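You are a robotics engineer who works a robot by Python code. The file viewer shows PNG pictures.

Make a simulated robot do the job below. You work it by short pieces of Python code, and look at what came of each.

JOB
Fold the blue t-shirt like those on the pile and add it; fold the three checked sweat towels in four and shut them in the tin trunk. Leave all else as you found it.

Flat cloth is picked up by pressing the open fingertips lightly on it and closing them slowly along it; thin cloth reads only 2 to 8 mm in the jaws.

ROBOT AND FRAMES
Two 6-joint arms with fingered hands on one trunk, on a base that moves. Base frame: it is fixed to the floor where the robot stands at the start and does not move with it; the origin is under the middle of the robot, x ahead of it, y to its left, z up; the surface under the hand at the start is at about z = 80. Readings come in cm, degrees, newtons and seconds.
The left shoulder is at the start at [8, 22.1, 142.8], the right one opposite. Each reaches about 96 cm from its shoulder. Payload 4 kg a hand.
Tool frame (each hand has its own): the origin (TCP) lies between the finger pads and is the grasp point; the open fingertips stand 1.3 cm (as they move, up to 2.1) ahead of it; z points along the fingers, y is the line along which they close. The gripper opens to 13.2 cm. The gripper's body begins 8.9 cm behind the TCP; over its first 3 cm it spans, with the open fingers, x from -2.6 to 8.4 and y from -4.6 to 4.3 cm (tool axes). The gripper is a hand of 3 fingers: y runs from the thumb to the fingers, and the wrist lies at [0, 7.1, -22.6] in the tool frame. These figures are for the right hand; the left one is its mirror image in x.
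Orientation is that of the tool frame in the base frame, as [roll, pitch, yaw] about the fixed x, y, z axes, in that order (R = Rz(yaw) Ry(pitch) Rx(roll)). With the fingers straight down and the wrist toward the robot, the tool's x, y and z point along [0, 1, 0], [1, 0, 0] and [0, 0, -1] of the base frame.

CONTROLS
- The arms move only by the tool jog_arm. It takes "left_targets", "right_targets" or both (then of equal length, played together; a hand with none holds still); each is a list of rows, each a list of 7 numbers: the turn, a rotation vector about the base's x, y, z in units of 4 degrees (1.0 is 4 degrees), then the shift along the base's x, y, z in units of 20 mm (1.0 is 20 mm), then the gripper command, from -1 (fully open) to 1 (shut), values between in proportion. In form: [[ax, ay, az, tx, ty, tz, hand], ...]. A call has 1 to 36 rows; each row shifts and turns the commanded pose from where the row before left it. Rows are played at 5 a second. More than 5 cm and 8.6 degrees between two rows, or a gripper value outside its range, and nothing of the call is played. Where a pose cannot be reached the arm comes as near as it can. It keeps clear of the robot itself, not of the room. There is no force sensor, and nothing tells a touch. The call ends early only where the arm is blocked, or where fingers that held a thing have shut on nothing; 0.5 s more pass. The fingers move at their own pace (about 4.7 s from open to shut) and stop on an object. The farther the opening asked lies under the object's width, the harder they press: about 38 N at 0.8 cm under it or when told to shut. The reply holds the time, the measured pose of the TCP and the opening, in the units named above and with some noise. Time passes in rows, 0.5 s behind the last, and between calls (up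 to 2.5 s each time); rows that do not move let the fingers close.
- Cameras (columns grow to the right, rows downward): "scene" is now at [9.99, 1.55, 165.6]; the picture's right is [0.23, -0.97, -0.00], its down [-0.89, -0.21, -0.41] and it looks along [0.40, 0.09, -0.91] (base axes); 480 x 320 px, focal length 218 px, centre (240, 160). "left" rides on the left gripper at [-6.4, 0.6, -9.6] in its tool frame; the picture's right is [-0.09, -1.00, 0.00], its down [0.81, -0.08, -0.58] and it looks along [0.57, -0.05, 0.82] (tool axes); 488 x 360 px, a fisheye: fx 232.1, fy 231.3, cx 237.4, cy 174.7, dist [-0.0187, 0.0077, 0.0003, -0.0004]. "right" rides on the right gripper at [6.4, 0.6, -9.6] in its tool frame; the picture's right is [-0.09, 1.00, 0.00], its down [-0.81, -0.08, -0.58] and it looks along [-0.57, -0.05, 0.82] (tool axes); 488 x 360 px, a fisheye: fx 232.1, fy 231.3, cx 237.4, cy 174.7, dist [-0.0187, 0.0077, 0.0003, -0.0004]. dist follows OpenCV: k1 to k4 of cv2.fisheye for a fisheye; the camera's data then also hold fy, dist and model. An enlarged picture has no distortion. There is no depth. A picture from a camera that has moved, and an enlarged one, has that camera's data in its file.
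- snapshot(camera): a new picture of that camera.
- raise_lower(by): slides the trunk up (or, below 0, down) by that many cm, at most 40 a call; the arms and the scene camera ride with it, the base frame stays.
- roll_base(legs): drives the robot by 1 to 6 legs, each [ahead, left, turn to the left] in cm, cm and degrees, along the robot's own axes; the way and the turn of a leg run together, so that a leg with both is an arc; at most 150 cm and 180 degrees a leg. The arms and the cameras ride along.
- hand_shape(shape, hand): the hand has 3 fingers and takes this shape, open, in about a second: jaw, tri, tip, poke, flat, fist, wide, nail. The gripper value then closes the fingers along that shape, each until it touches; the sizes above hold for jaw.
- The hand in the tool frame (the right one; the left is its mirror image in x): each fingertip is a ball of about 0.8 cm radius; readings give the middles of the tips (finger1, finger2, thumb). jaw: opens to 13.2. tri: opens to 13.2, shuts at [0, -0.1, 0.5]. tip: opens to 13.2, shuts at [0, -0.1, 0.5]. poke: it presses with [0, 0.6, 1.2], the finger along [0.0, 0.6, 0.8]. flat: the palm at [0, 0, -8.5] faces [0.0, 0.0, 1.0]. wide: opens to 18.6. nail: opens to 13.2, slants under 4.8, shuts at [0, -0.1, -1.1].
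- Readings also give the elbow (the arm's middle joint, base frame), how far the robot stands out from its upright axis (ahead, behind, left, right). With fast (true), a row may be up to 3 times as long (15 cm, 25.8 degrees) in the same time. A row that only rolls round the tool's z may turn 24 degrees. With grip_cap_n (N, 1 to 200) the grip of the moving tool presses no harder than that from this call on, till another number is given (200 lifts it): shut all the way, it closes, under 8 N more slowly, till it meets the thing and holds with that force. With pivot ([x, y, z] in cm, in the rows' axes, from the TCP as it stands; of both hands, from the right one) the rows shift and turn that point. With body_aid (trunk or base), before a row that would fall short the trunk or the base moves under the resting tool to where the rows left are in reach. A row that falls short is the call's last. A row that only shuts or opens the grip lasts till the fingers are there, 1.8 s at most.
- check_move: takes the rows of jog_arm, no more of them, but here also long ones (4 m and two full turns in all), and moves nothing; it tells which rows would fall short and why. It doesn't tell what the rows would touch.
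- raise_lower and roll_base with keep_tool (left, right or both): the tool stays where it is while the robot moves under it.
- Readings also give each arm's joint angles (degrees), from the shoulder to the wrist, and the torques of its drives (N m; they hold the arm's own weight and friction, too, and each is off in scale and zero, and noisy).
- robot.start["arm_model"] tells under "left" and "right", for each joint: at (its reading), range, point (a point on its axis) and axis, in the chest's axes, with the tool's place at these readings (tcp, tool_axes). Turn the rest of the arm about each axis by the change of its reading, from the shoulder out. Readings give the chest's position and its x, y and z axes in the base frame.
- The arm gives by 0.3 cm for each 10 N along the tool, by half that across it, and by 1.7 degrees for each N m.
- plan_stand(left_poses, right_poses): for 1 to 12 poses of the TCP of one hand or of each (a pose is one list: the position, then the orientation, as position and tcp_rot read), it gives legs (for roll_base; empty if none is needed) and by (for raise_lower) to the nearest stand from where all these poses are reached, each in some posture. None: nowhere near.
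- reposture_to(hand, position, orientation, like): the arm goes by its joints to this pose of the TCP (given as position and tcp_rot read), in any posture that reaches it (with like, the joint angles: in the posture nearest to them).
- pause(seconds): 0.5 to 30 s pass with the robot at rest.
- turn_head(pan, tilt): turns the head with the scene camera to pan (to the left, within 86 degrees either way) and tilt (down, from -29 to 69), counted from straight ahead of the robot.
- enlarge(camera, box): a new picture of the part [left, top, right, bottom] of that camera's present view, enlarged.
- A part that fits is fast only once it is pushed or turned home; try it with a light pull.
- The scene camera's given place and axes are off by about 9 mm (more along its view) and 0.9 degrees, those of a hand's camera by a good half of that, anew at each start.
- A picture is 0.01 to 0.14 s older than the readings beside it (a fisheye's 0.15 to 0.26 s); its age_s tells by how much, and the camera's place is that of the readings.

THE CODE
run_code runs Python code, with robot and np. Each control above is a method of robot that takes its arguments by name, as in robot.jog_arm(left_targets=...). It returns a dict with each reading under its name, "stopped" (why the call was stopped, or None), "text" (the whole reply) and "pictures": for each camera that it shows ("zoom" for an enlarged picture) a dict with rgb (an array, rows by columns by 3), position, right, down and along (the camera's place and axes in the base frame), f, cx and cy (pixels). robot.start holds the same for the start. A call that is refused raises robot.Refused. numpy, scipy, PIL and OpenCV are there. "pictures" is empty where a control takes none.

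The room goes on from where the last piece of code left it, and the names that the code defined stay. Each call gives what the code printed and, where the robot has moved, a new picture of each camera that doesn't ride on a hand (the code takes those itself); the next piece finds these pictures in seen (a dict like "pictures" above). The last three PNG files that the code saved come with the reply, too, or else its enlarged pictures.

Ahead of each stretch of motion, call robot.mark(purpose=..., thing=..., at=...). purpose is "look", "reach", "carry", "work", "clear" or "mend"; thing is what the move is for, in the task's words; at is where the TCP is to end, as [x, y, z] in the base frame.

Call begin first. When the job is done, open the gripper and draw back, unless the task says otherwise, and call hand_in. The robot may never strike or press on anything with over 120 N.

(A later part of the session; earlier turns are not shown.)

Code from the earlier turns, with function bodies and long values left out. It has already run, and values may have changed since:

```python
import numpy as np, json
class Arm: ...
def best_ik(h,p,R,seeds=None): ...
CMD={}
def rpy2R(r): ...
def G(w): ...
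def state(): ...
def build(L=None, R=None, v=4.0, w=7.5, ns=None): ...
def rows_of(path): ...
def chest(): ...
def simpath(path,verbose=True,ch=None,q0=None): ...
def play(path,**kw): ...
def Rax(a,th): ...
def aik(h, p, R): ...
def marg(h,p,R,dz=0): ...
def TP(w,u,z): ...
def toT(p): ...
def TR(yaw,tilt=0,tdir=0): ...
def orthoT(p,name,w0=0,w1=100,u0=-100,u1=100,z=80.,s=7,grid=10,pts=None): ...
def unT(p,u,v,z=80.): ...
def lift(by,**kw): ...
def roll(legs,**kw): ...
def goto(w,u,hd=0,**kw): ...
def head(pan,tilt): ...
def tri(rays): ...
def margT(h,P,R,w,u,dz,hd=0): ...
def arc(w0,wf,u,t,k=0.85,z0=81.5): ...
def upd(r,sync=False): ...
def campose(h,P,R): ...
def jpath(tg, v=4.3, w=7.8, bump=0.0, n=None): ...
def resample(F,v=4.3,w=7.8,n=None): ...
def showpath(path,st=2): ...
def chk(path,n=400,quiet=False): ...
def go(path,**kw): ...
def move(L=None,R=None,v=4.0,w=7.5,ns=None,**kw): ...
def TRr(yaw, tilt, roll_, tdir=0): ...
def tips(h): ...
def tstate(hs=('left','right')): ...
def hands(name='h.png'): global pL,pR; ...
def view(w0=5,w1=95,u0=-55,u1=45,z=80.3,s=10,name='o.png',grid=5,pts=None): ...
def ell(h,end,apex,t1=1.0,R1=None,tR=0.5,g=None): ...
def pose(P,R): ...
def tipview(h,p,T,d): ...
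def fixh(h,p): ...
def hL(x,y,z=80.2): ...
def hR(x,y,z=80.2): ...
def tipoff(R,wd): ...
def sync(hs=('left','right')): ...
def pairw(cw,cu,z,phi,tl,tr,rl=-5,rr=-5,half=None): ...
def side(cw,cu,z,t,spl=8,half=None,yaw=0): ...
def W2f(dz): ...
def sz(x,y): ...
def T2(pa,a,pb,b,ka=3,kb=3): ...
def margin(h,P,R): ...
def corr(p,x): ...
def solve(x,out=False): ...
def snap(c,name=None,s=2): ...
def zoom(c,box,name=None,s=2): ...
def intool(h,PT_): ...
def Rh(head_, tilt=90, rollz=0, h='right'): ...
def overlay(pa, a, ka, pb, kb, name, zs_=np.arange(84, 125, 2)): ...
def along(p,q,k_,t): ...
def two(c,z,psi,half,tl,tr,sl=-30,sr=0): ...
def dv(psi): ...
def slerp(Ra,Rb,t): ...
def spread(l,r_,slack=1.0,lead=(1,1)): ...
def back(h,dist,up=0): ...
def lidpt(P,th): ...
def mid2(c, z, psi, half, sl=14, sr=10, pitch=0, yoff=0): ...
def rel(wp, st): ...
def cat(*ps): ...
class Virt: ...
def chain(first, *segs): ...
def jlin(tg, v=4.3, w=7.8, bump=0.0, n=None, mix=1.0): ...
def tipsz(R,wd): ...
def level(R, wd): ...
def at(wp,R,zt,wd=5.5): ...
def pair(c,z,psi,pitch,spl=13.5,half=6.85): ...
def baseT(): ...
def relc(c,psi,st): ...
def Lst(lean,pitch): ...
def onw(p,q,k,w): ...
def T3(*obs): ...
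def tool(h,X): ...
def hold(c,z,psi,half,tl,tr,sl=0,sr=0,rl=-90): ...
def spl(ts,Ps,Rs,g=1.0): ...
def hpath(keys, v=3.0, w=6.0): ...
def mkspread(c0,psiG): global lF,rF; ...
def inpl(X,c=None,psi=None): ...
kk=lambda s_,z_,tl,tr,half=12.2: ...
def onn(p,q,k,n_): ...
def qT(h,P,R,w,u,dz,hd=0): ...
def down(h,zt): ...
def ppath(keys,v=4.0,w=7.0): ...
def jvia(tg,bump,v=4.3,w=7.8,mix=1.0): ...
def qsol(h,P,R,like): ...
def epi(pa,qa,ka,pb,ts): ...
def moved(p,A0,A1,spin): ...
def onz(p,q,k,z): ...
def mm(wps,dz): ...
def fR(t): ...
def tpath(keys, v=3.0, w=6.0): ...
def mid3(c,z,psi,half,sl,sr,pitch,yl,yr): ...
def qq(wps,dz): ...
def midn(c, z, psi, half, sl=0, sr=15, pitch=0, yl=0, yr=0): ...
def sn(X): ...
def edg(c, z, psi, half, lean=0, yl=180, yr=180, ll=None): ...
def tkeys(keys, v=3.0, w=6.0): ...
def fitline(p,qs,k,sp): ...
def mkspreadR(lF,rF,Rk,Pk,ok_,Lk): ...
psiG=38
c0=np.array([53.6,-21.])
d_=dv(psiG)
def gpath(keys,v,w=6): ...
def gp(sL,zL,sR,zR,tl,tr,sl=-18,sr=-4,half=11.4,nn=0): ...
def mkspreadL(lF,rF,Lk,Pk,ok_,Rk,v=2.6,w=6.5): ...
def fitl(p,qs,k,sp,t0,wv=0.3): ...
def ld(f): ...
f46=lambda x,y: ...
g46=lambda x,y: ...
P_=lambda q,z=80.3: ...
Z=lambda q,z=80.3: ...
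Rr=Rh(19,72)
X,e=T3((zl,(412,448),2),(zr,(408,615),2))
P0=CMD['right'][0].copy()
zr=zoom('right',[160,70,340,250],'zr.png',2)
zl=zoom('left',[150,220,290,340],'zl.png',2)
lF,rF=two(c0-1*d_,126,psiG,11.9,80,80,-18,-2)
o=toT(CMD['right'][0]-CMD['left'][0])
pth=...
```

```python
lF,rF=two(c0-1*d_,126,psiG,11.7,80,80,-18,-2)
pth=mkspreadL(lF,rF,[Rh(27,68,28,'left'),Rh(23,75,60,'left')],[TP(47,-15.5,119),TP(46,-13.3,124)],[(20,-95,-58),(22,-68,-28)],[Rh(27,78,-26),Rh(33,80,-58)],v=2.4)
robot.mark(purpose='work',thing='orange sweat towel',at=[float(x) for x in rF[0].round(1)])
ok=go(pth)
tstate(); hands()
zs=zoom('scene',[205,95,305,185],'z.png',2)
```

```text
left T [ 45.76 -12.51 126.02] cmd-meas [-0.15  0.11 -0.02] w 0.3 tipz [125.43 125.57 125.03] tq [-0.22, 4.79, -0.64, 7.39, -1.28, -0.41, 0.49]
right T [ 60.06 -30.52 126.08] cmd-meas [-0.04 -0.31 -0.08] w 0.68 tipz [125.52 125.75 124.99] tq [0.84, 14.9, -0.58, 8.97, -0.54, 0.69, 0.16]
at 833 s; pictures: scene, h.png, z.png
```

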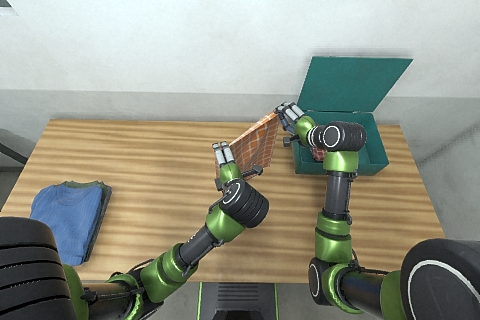

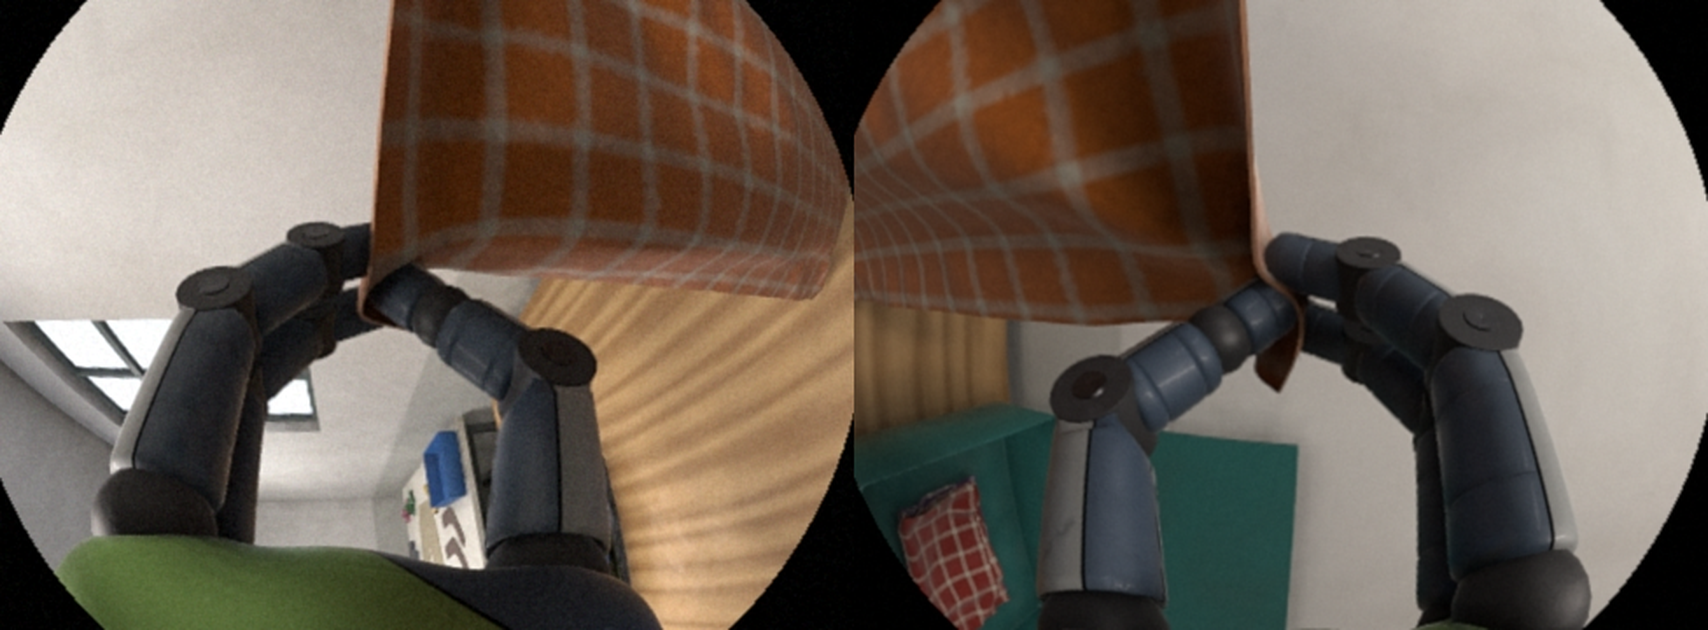

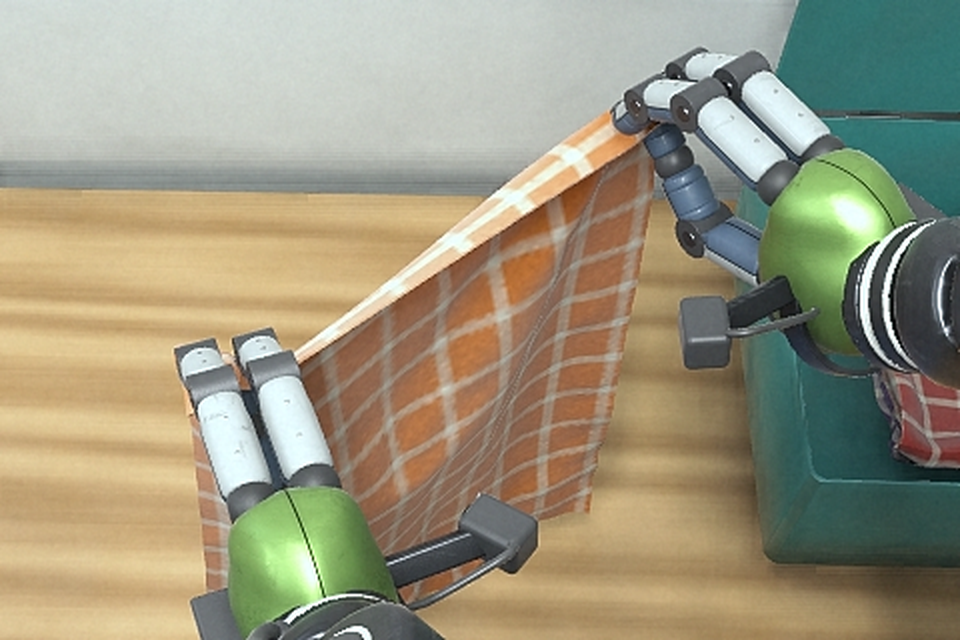

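```python
zl=zoom('left',[300,20,488,220],'zl.png',2)
zr=zoom('right',[0,20,190,220],'zr.png',2)
zs2=zoom('scene',[200,130,290,200],'z.png',2)
```

```text
at 834 s; pictures: zl.png, zr.png, z.png
```

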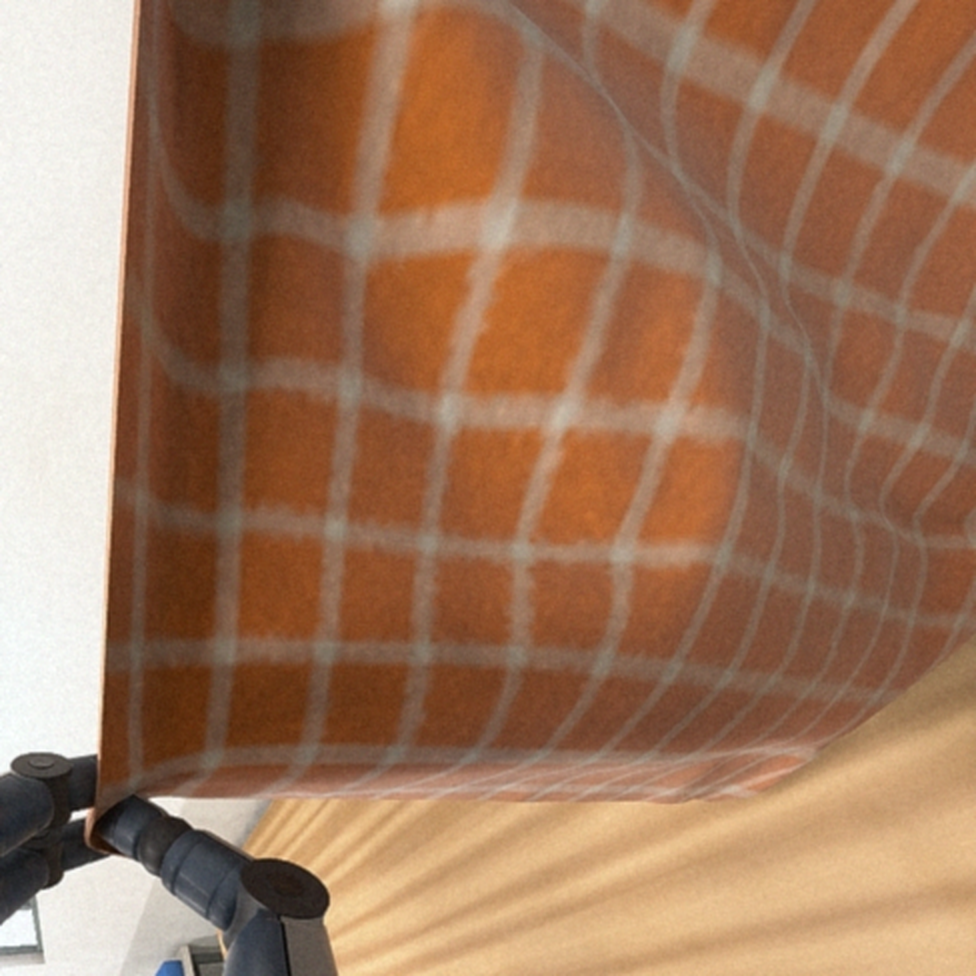

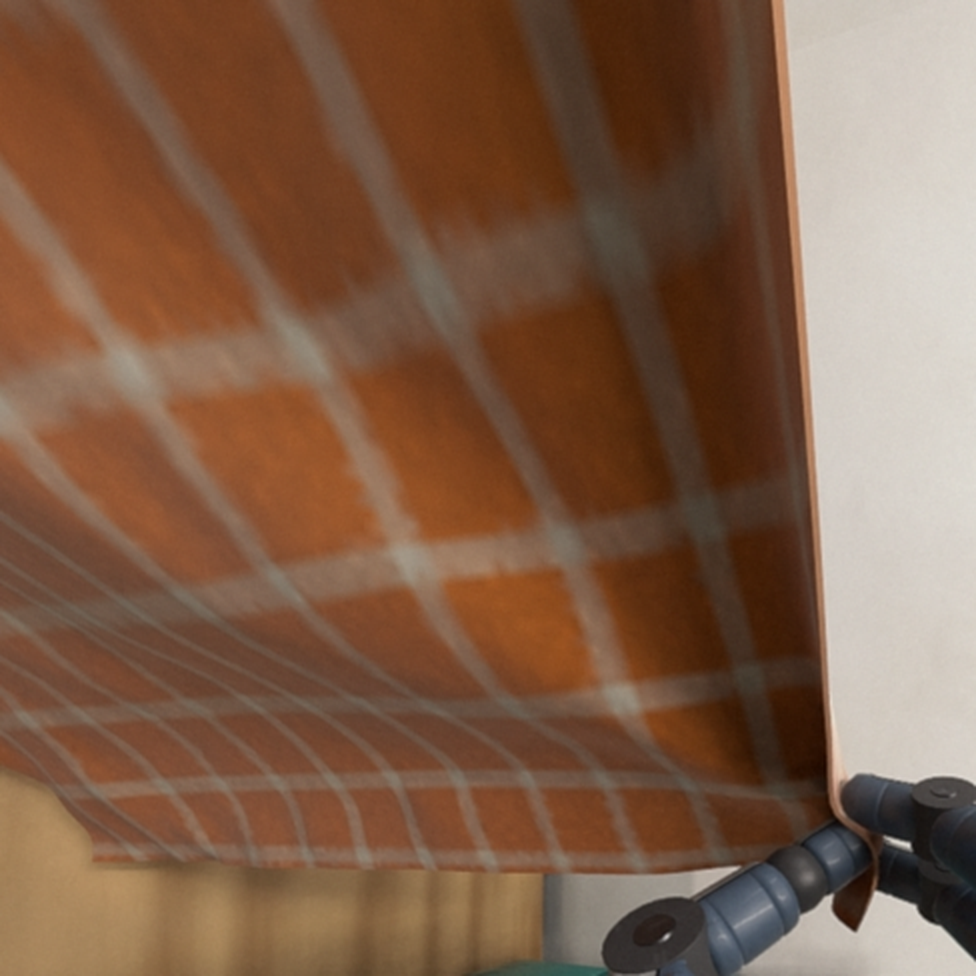

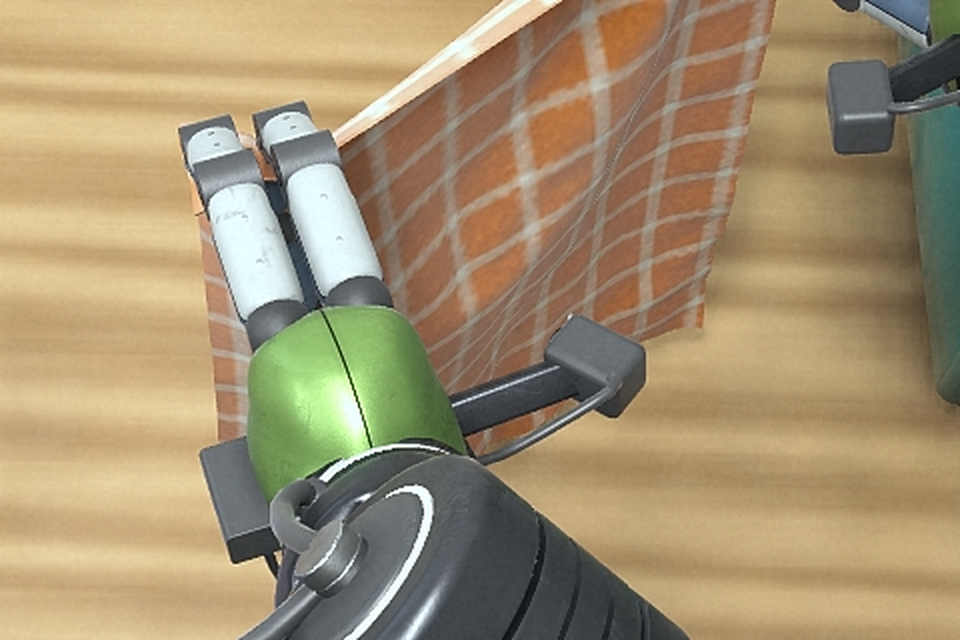

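```python
X,e=T3((zs2,(703,327),2),(zr,(92,862),2)); print('bottom right',X,e,inpl(X))
for nm,qs in [('s3',[(226,650),(325,652),(422,655),(518,658),(603,660),(675,668),(735,675),(783,683),(822,688),(858,692),(888,695)]),('s2',[(215,758),(312,755),(408,755),(485,757),(548,758),(603,758),(650,757),(695,757),(735,755),(772,752),(805,750)]),('s1',[(275,793),(350,792),(418,793),(478,795),(530,796),(575,797),(615,798),(650,798),(690,797),(740,792)])]:
    print(nm,[inpl(X).tolist() for X in fitl(zl,qs,2,[3.5]*(len(qs)-1),np.linspace(14,42,len(qs)))][::2])
zl2=zoom('left',[420,120,488,188],'zl.png',2)
```

```text
bottom right [ 61.3 -32.9  84.4] [0.06, 0.06] [ -1.3 -14.1  84.4]
s3 [[-1.4, 6.6, 122.7], [-1.3, 6.3, 115.7], [-1.9, 6.2, 108.7], [-1.9, 6.3, 101.7], [-1.4, 6.4, 94.7], [-0.8, 6.4, 87.8]]
s2 [[-1.4, 9.8, 122.7], [-1.7, 9.6, 115.7], [-1.3, 9.6, 108.7], [-0.6, 9.6, 101.8], [-0.1, 9.5, 94.8], [0.6, 9.2, 87.9]]
s1 [[1.3, 11.5, 118.8], [1.2, 11.5, 111.7], [1.4, 11.8, 104.8], [2.0, 12.1, 97.8], [2.4, 12.2, 90.9]]
at 834 s; pictures: zl.png
```

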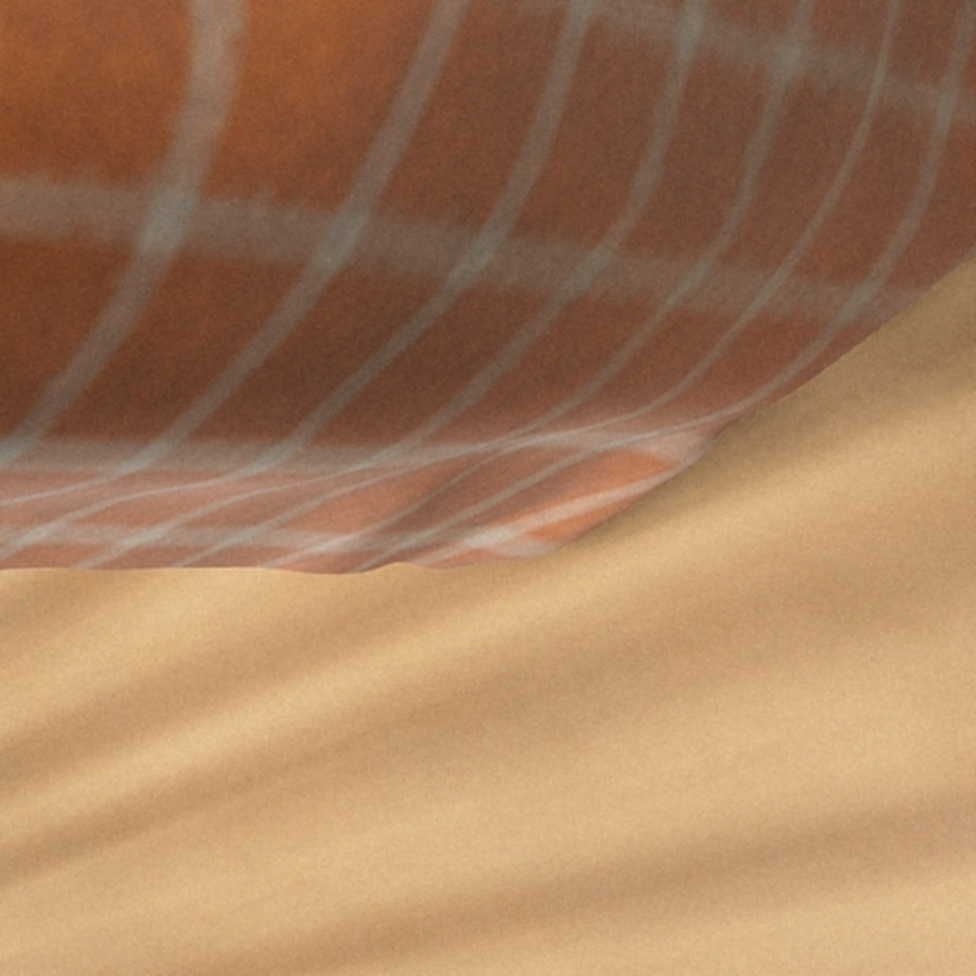

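```python
keys=[(-3.6,125.6,-3.6,125.4,80,80,-20,-4,11.55,0),(-0.2,122.8,-0.2,122.4,78,78,-18,-4,11.55,0),(8.6,115.0,8.6,114.6,72,70,-18,-6,11.55,0),(23.0,100.0,23.0,99.8,64,60,-18,-10,11.55,0)]
pth=gpath(keys,[1.1,1.6,2.3,2.3])
robot.mark(purpose='work',thing='orange sweat towel',at=[float(x) for x in pth['right'][-1][0].round(1)])
ok=go(pth)
tstate(); hands()
zs=zoom('scene',[180,95,320,215],'z.png',2)
```

```text
left T [ 64.69   2.26 100.11] cmd-meas [-0.07  0.   -0.11] w 0.3 tipz [99.44 99.56 99.16] tq [0.75, 12.08, -0.85, 7.49, -0.64, -0.16, 0.29]
right T [ 78.98 -15.57  99.94] cmd-meas [-0.14 -0.37 -0.14] w 0.68 tipz [99.29 99.48 98.93] tq [1.92, 30.37, -0.2, 9.26, -0.34, 0.37, 0.15]
at 839 s; pictures: scene, h.png, z.png
```

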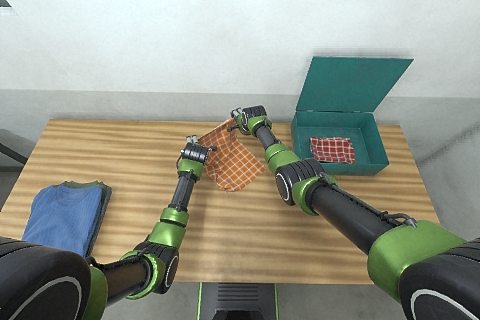

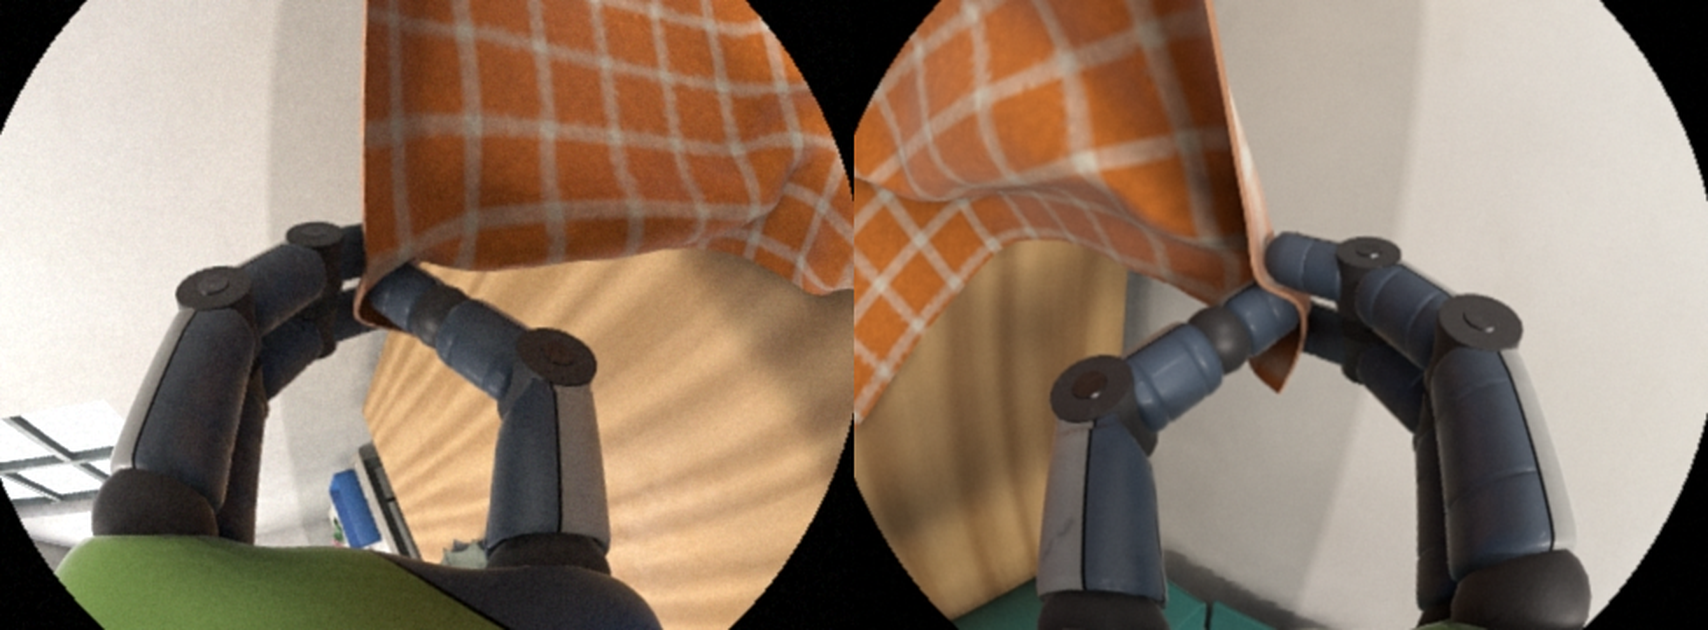

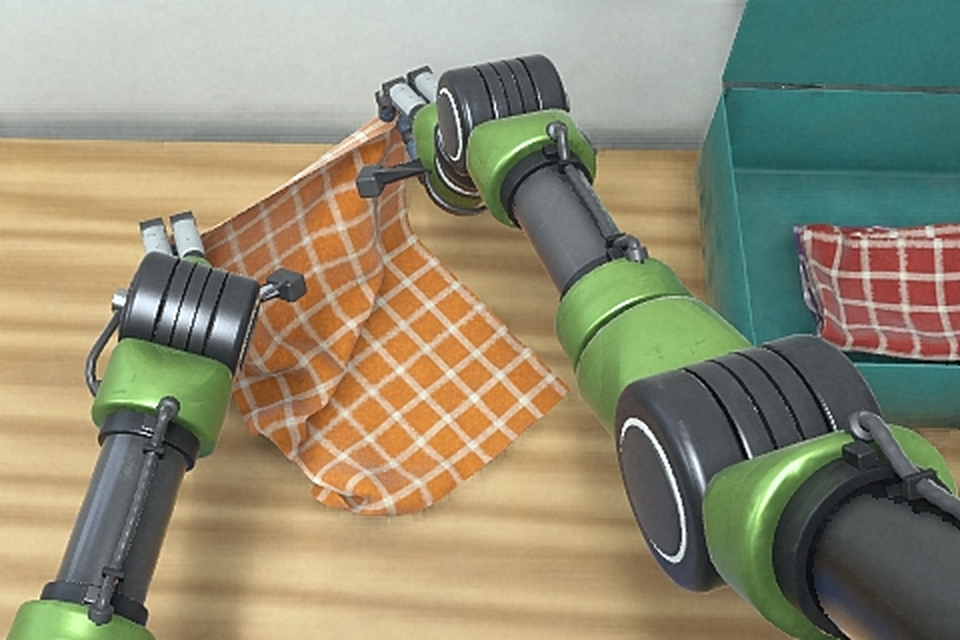

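```python
z2=zoom('scene',[195,130,275,200],'z.png',2)
zl=zoom('left',[370,60,488,200],'zl.png',2)
for nm,q in dict(cornR=(568,386),hemM=(470,478),hemL=(390,515),tipL=(310,492),sideL=(240,415),sideR=(425,245)).items(): print(nm,inpl(onz(zs,q,2,80.25)))
```

```text
cornR [  0.2 -14.1  80.2]
hemM [-1.7 -0.8 80.2]
hemL [-0.3  7.2 80.2]
tipL [ 5.8 11.7 80.2]
sideL [16.1 12.8 80.2]
sideR [ 21.1 -12.6  80.2]
at 839 s; pictures: z.png, zl.png
```

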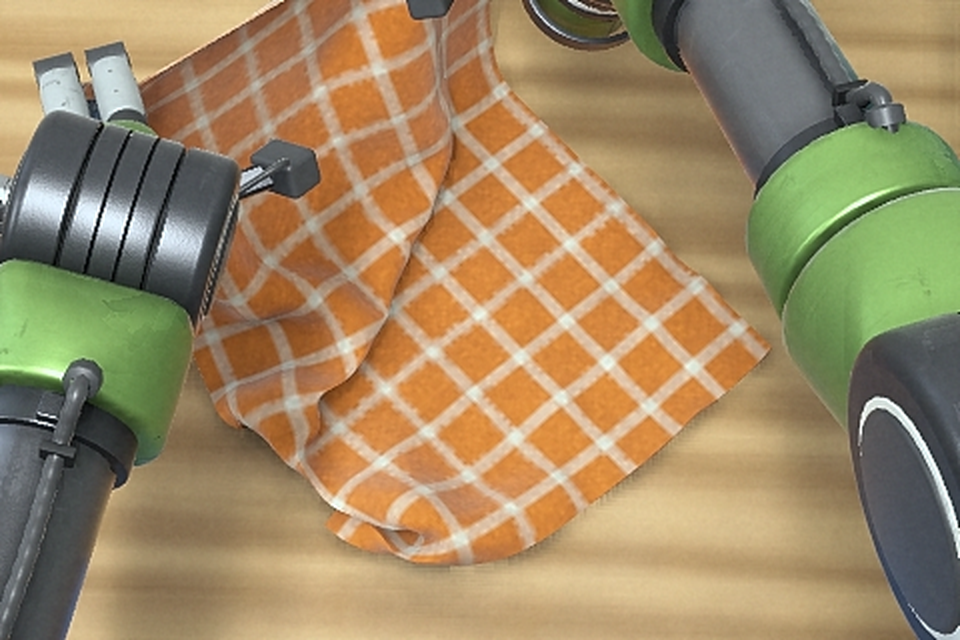

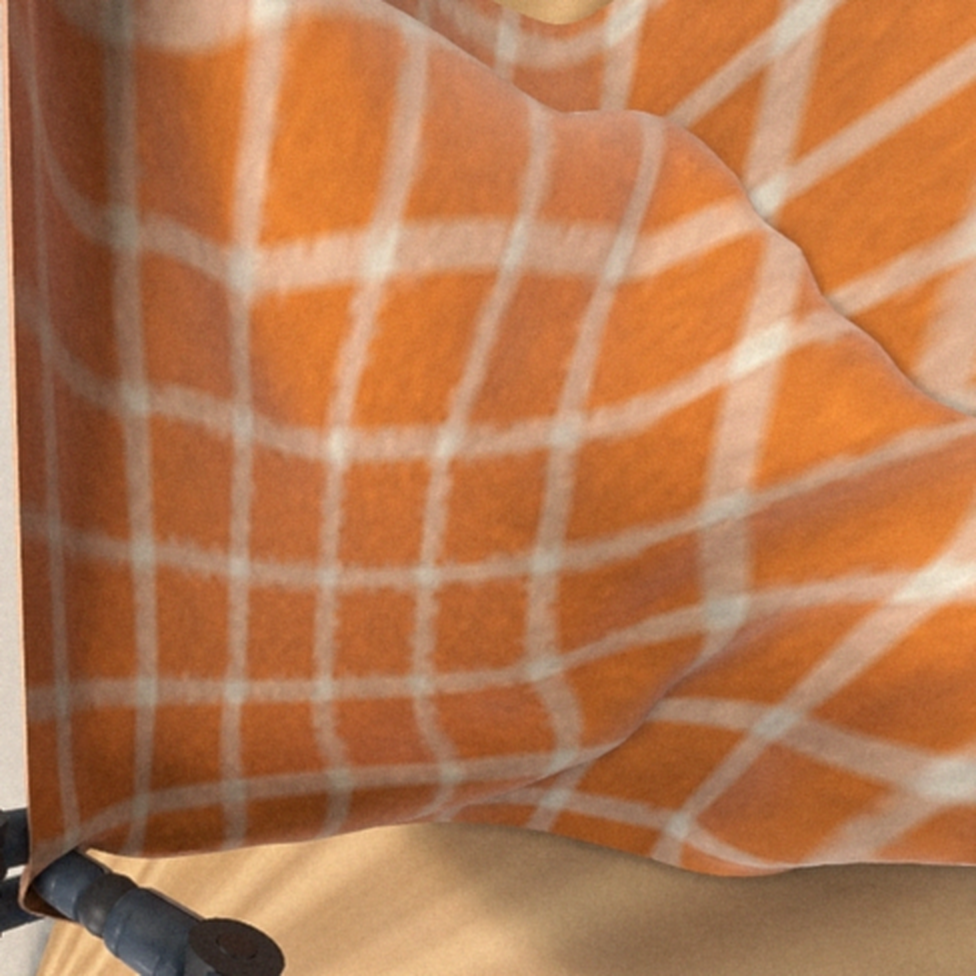

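```python
for s_ in(-4,-8,-12,-16):
  for z in(124.5,):
    print(s_,z,[((tl,sl),mm(gp(s_,z,s_,z,tl,82,sl,6,11.5),15.4)[0]) for tl in(80,90) for sl in(-18,-5,5,15)],'R',[((tr,sr),mm(gp(s_,z,s_,z,80,tr,0,sr,11.5),15.4)[1]) for tr in(80,90) for sr in(-4,8)])
print(qq(gp(-12,124.5,-12,124.5,88,88,5,6,11.5),15.4))
for s_,z in((0,121),(10,113),(23,100),(25,100)):
    print(s_,z,[((tl,sl),mm(gp(s_,z,s_,z,tl,60,sl,6,11.5),15.4)[0]) for tl in(55,65,75) for sl in(-5,5)],'R',[((tr,sr),mm(gp(s_,z,s_,z,80,tr,0,sr,11.5),15.4)[1]) for tr in(60,70) for sr in(-10,0,8)])
```

```text
-4 124.5 [((80, -18), 7), ((80, -5), -1), ((80, 5), -6), ((80, 15), -11), ((90, -18), 15), ((90, -5), 5), ((90, 5), -2), ((90, 15), -7)] R [((80, -4), 17), ((80, 8), 19), ((90, -4), 20), ((90, 8), 25)]
-8 124.5 [((80, -18), 3), ((80, -5), -5), ((80, 5), -10), ((80, 15), -14), ((90, -18), 9), ((90, -5), 0), ((90, 5), -6), ((90, 15), -11)] R [((80, -4), 13), ((80, 8), 16), ((90, -4), 17), ((90, 8), 22)]
-12 124.5 [((80, -18), -2), ((80, -5), -9), ((80, 5), -13), ((80, 15), -17), ((90, -18), 3), ((90, -5), -5), ((90, 5), -10), ((90, 15), -15)] R [((80, -4), 10), ((80, 8), 13), ((90, -4), 14), ((90, 8), 19)]
-16 124.5 [((80, -18), -6), ((80, -5), -12), ((80, 5), -16), ((80, 15), -20), ((90, -18), -1), ((90, -5), -9), ((90, 5), -14), ((90, 15), -18)] R [((80, -4), 7), ((80, 8), 9), ((90, -4), 12), ((90, 8), 17)]
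[(-75, 112, -55, -126, 87), (26, 130, 44, -93, -57)]
0 121 [((55, -5), -9), ((55, 5), -11), ((65, -5), -2), ((65, 5), -6), ((75, -5), 5), ((75, 5), 0)] R [((60, -10), 7), ((60, 0), 6), ((60, 8), 4), ((70, -10), 21), ((70, 0), 18), ((70, 8), 16)]
10 113 [((55, -5), 8), ((55, 5), 6), ((65, -5), 17), ((65, 5), 13), ((75, -5), 25), ((75, 5), 19)] R [((60, -10), 25), ((60, 0), 24), ((60, 8), 22), ((70, -10), 38), ((70, 0), 36), ((70, 8), 33)]
23 100 [((55, -5), 35), ((55, 5), 33), ((65, -5), 44), ((65, 5), 41), ((75, -5), 54), ((75, 5), 48)] R [((60, -10), 25), ((60, 0), 20), ((60, 8), 12), ((70, -10), 27), ((70, 0), 22), ((70, 8), 13)]
25 100 [((55, -5), 35), ((55, 5), 34), ((65, -5), 46), ((65, 5), 42), ((75, -5), 55), ((75, 5), 50)] R [((60, -10), 11), ((60, 0), -99), ((60, 8), -99), ((70, -10), 16), ((70, 0), 5), ((70, 8), -99)]
at 839 s; pictures: none, as the robot has not moved
```

```python
for nn in(0,3,6):
  for s_ in(-9,-12):
    print(nn,s_,[((tl,sl),mm(gp(s_,126,s_,125.3,tl,84,sl,-4,11.5,nn),15.4)) for tl in(88,96) for sl in(-18,-26)],qq(gp(s_,126,s_,125.3,90,84,-20,-4,11.5,nn),15.4))
```

```text
0 -9 [((88, -18), [5, 12]), ((88, -26), [11, 12]), ((96, -18), [9, 12]), ((96, -26), [16, 12])] [(-74, 129, -53, -108, 69), (15, 135, 31, -87, -40)]
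0 -12 [((88, -18), [1, 10]), ((88, -26), [6, 10]), ((96, -18), [5, 10]), ((96, -26), [11, 10])] [(-80, 127, -55, -112, 72), (21, 137, 34, -89, -45)]
3 -9 [((88, -18), [3, 10]), ((88, -26), [10, 10]), ((96, -18), [8, 10]), ((96, -26), [14, 10])] [(-77, 133, -54, -109, 71), (10, 137, 28, -84, -37)]
3 -12 [((88, -18), [-1, 7]), ((88, -26), [5, 7]), ((96, -18), [3, 7]), ((96, -26), [9, 7])] [(-83, 131, -55, -114, 74), (16, 140, 32, -86, -42)]
6 -9 [((88, -18), [2, 7]), ((88, -26), [7, 7]), ((96, -18), [6, 7]), ((96, -26), [11, 7])] [(-80, 136, -54, -111, 74), (5, 140, 25, -81, -33)]
6 -12 [((88, -18), [-3, 4]), ((88, -26), [3, 4]), ((96, -18), [0, 4]), ((96, -26), [6, 4])] [(-86, 134, -56, -116, 77), (11, 143, 29, -82, -39)]
at 839 s; pictures: none, as the robot has not moved
```

```python
keys=[(12,113,12,112.6,70,68,-18,-7,11.5,0),(0,124.5,0,124,82,78,-18,-4,11.5,0),(-11,126.6,-11,125.8,93,84,-19,-4,11.5,0)]
pth=gpath(keys,[2.8,2.8,2.0])
robot.mark(purpose='mend',thing='orange sweat towel',at=[float(x) for x in pth['right'][-1][0].round(1)])
ok=go(pth)
tstate(); hands()
zs=zoom('scene',[205,105,315,215],'z.png',2)
zl=zoom('left',[300,20,488,220],'zl.png',2)
```

```text
left T [ 37.78 -18.71 126.82] cmd-meas [ 0.08 -0.   -0.22] w 0.3 tipz [126.28 126.44 125.81] tq [-0.53, 5.57, -0.11, 6.61, -1.21, -0.32, 0.43]
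right T [ 52.   -36.57 125.88] cmd-meas [ 0.01 -0.26 -0.08] w 0.68 tipz [125.33 125.58 124.78] tq [1.29, 7.31, 0.13, 9.07, 0.11, 0.7, 0.11]
at 845 s; pictures: scene, h.png, z.png, zl.png
```

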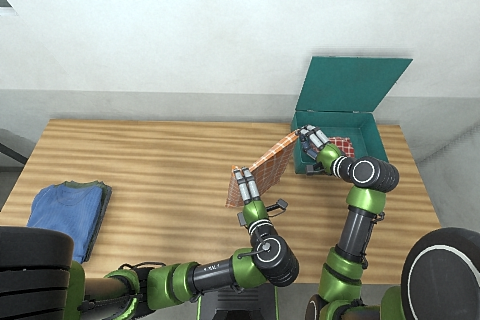

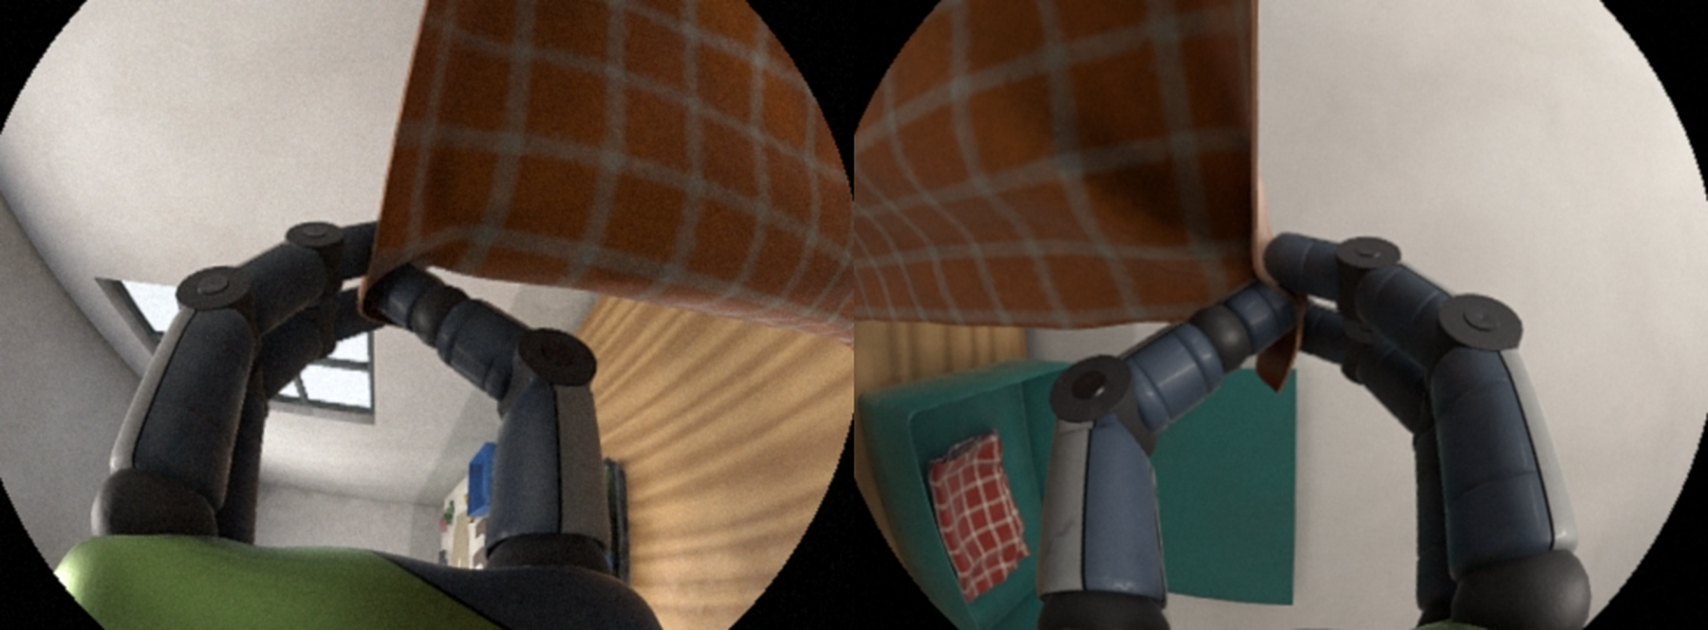

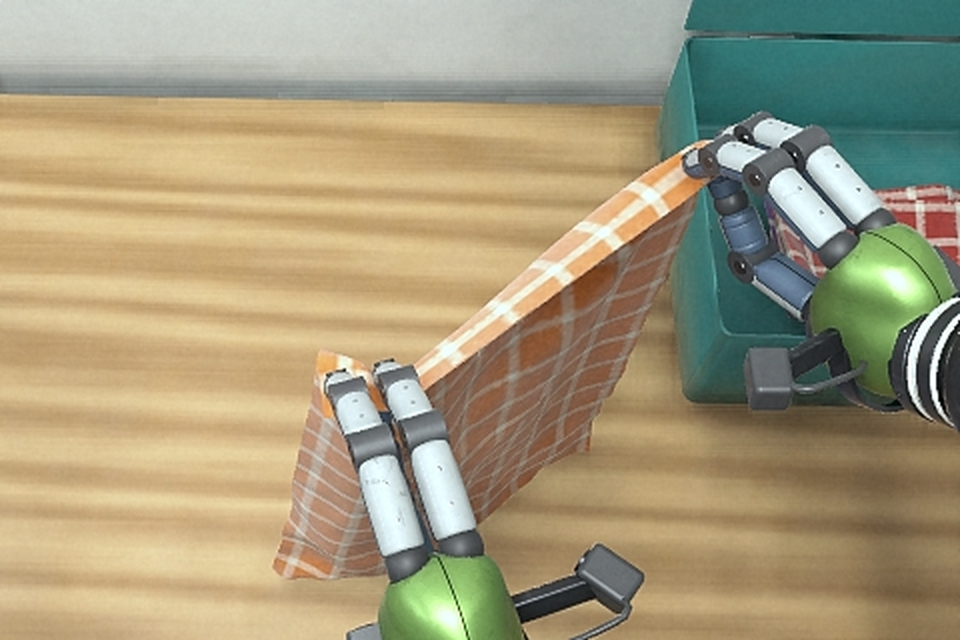

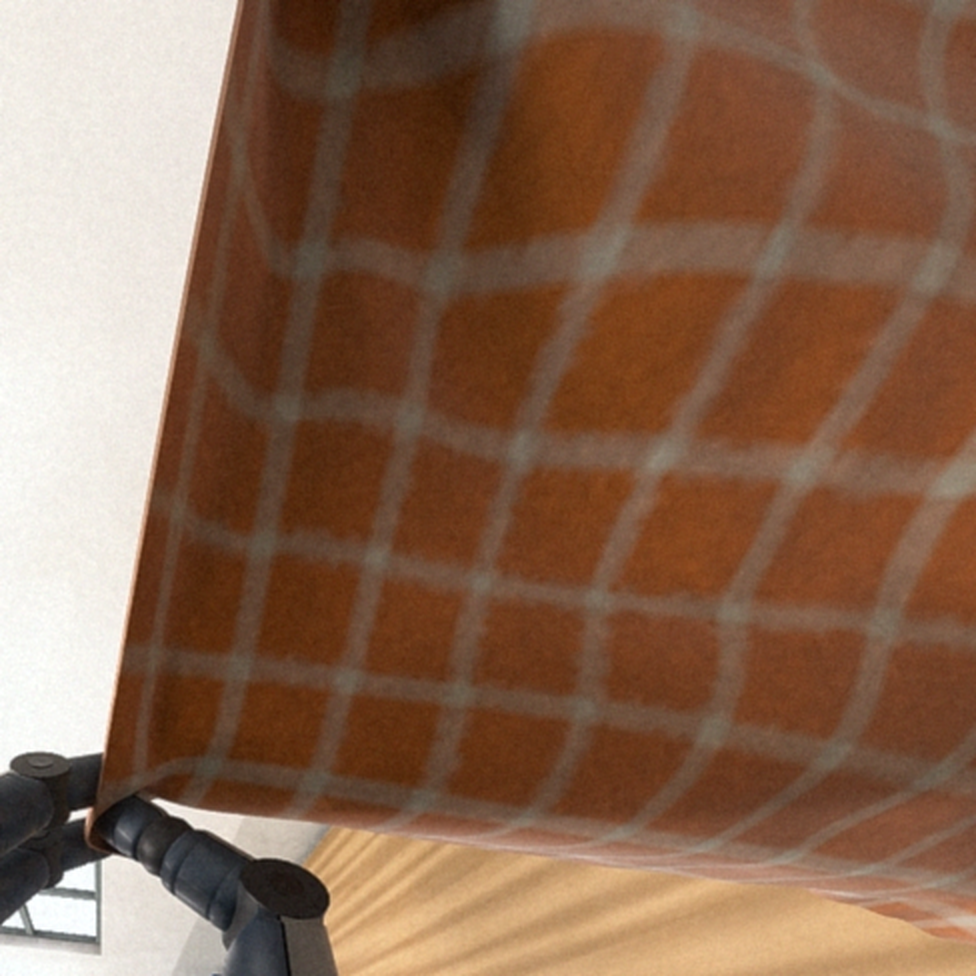

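```python
for q in [(277,572),(300,579),(345,577),(385,573),(480,520),(520,487),(560,460),(590,450)]:
    print(q,inpl(onz(zs,q,2,84)))
z2=zoom('scene',[215,160,265,215],'z.png',2)
```

```text
(277, 572) [-3.9 14.1 84. ]
(300, 579) [-5.4 13.  84. ]
(345, 577) [-7.4 10.1 84. ]
(385, 573) [-9.   7.4 84. ]
(480, 520) [-10.   -1.3  84. ]
(520, 487) [-9.7 -5.6 84. ]
(560, 460) [-9.9 -9.7 84. ]
(590, 450) [-10.6 -12.3  84. ]
at 847 s; pictures: z.png
```

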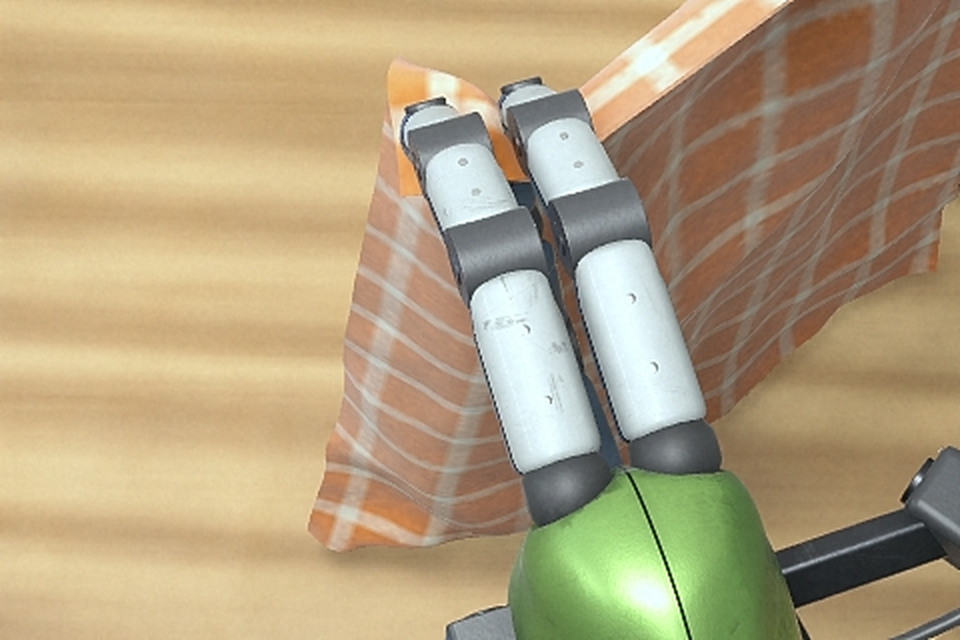

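```python
keys=[(-9,123.9,-9,123.1,90,82,-19,-4,11.5,-0.3),(2.5,120.4,2.5,119.8,78,76,-15,-3,11.5,-1.8),(13,112.6,13,112.2,70,68,-12,-4,11.5,-2.5)]
pth=gpath(keys,[1.6,2.4,2.4])
robot.mark(purpose='work',thing='orange sweat towel',at=[float(x) for x in gp(23,100,23,100,64,60,-14,-10,11.5,-2.5)[1][0].round(1)])
ok=go(pth)
tstate(); hands()
zs=zoom('scene',[190,95,310,215],'z.png',2)
```

```text
left T [ 58.17  -5.98 112.73] cmd-meas [ 0.14  0.08 -0.13] w 0.3 tipz [111.98 112.22 111.83] tq [0.51, 11.02, -0.55, 8.1, -0.62, 0.14, 0.17]
right T [ 72.46 -23.82 112.27] cmd-meas [ 0.   -0.21 -0.07] w 0.68 tipz [111.66 111.86 111.22] tq [0.86, 22.37, -0.03, 9.23, -0.21, 0.45, -0.06]
at 851 s; pictures: scene, h.png, z.png
```

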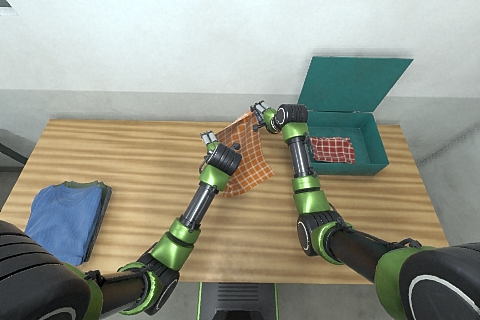

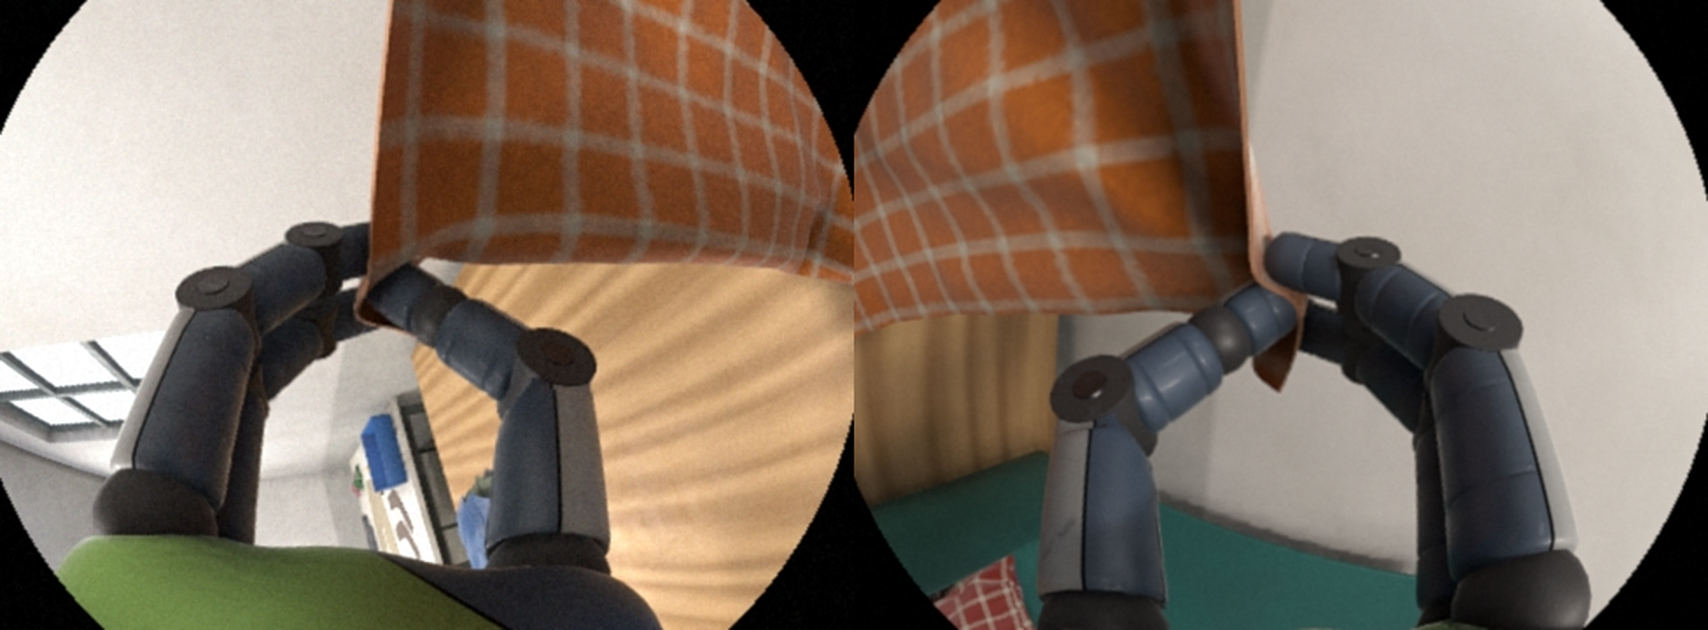

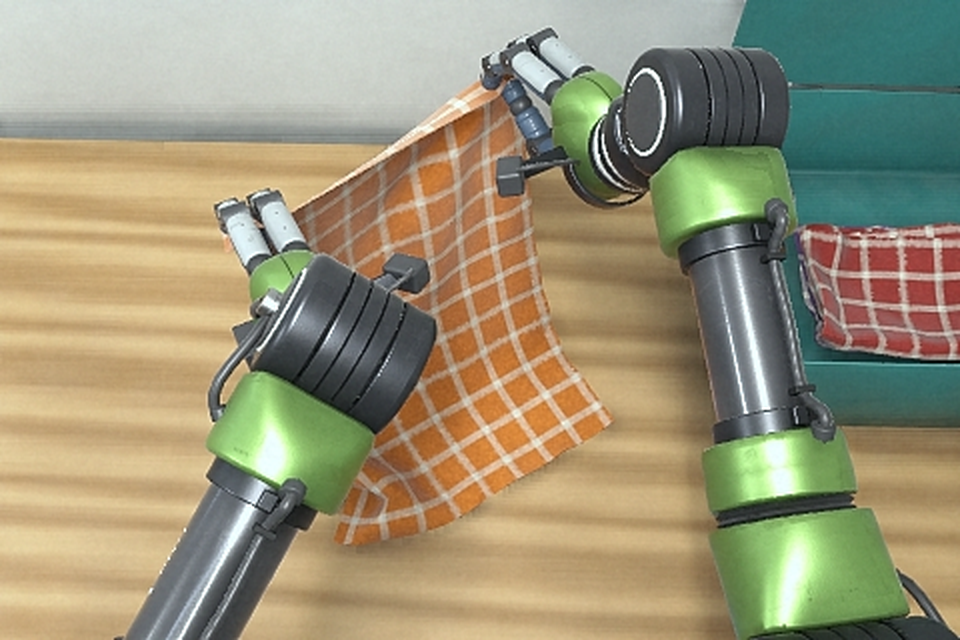

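```python
for nm,q in dict(cornR=(612,420),h1=(550,462),h2=(470,508),h3=(420,537),cornL=(335,542),sideR=(565,355)).items(): print(nm,inpl(onz(zs,q,2,80.25)))
z2=zoom('scene',[208,165,258,205],'z.png',2)
zl=zoom('left',[410,90,488,180],'zl.png',2)
```

```text
cornR [ -5.1 -15.2  80.2]
h1 [-4.9 -7.8 80.2]
h2 [-4.1  0.9 80.2]
h3 [-3.6  6.2 80.2]
cornL [ 0.5 12.6 80.2]
sideR [  2.9 -16.   80.2]
at 851 s; pictures: z.png, zl.png
```

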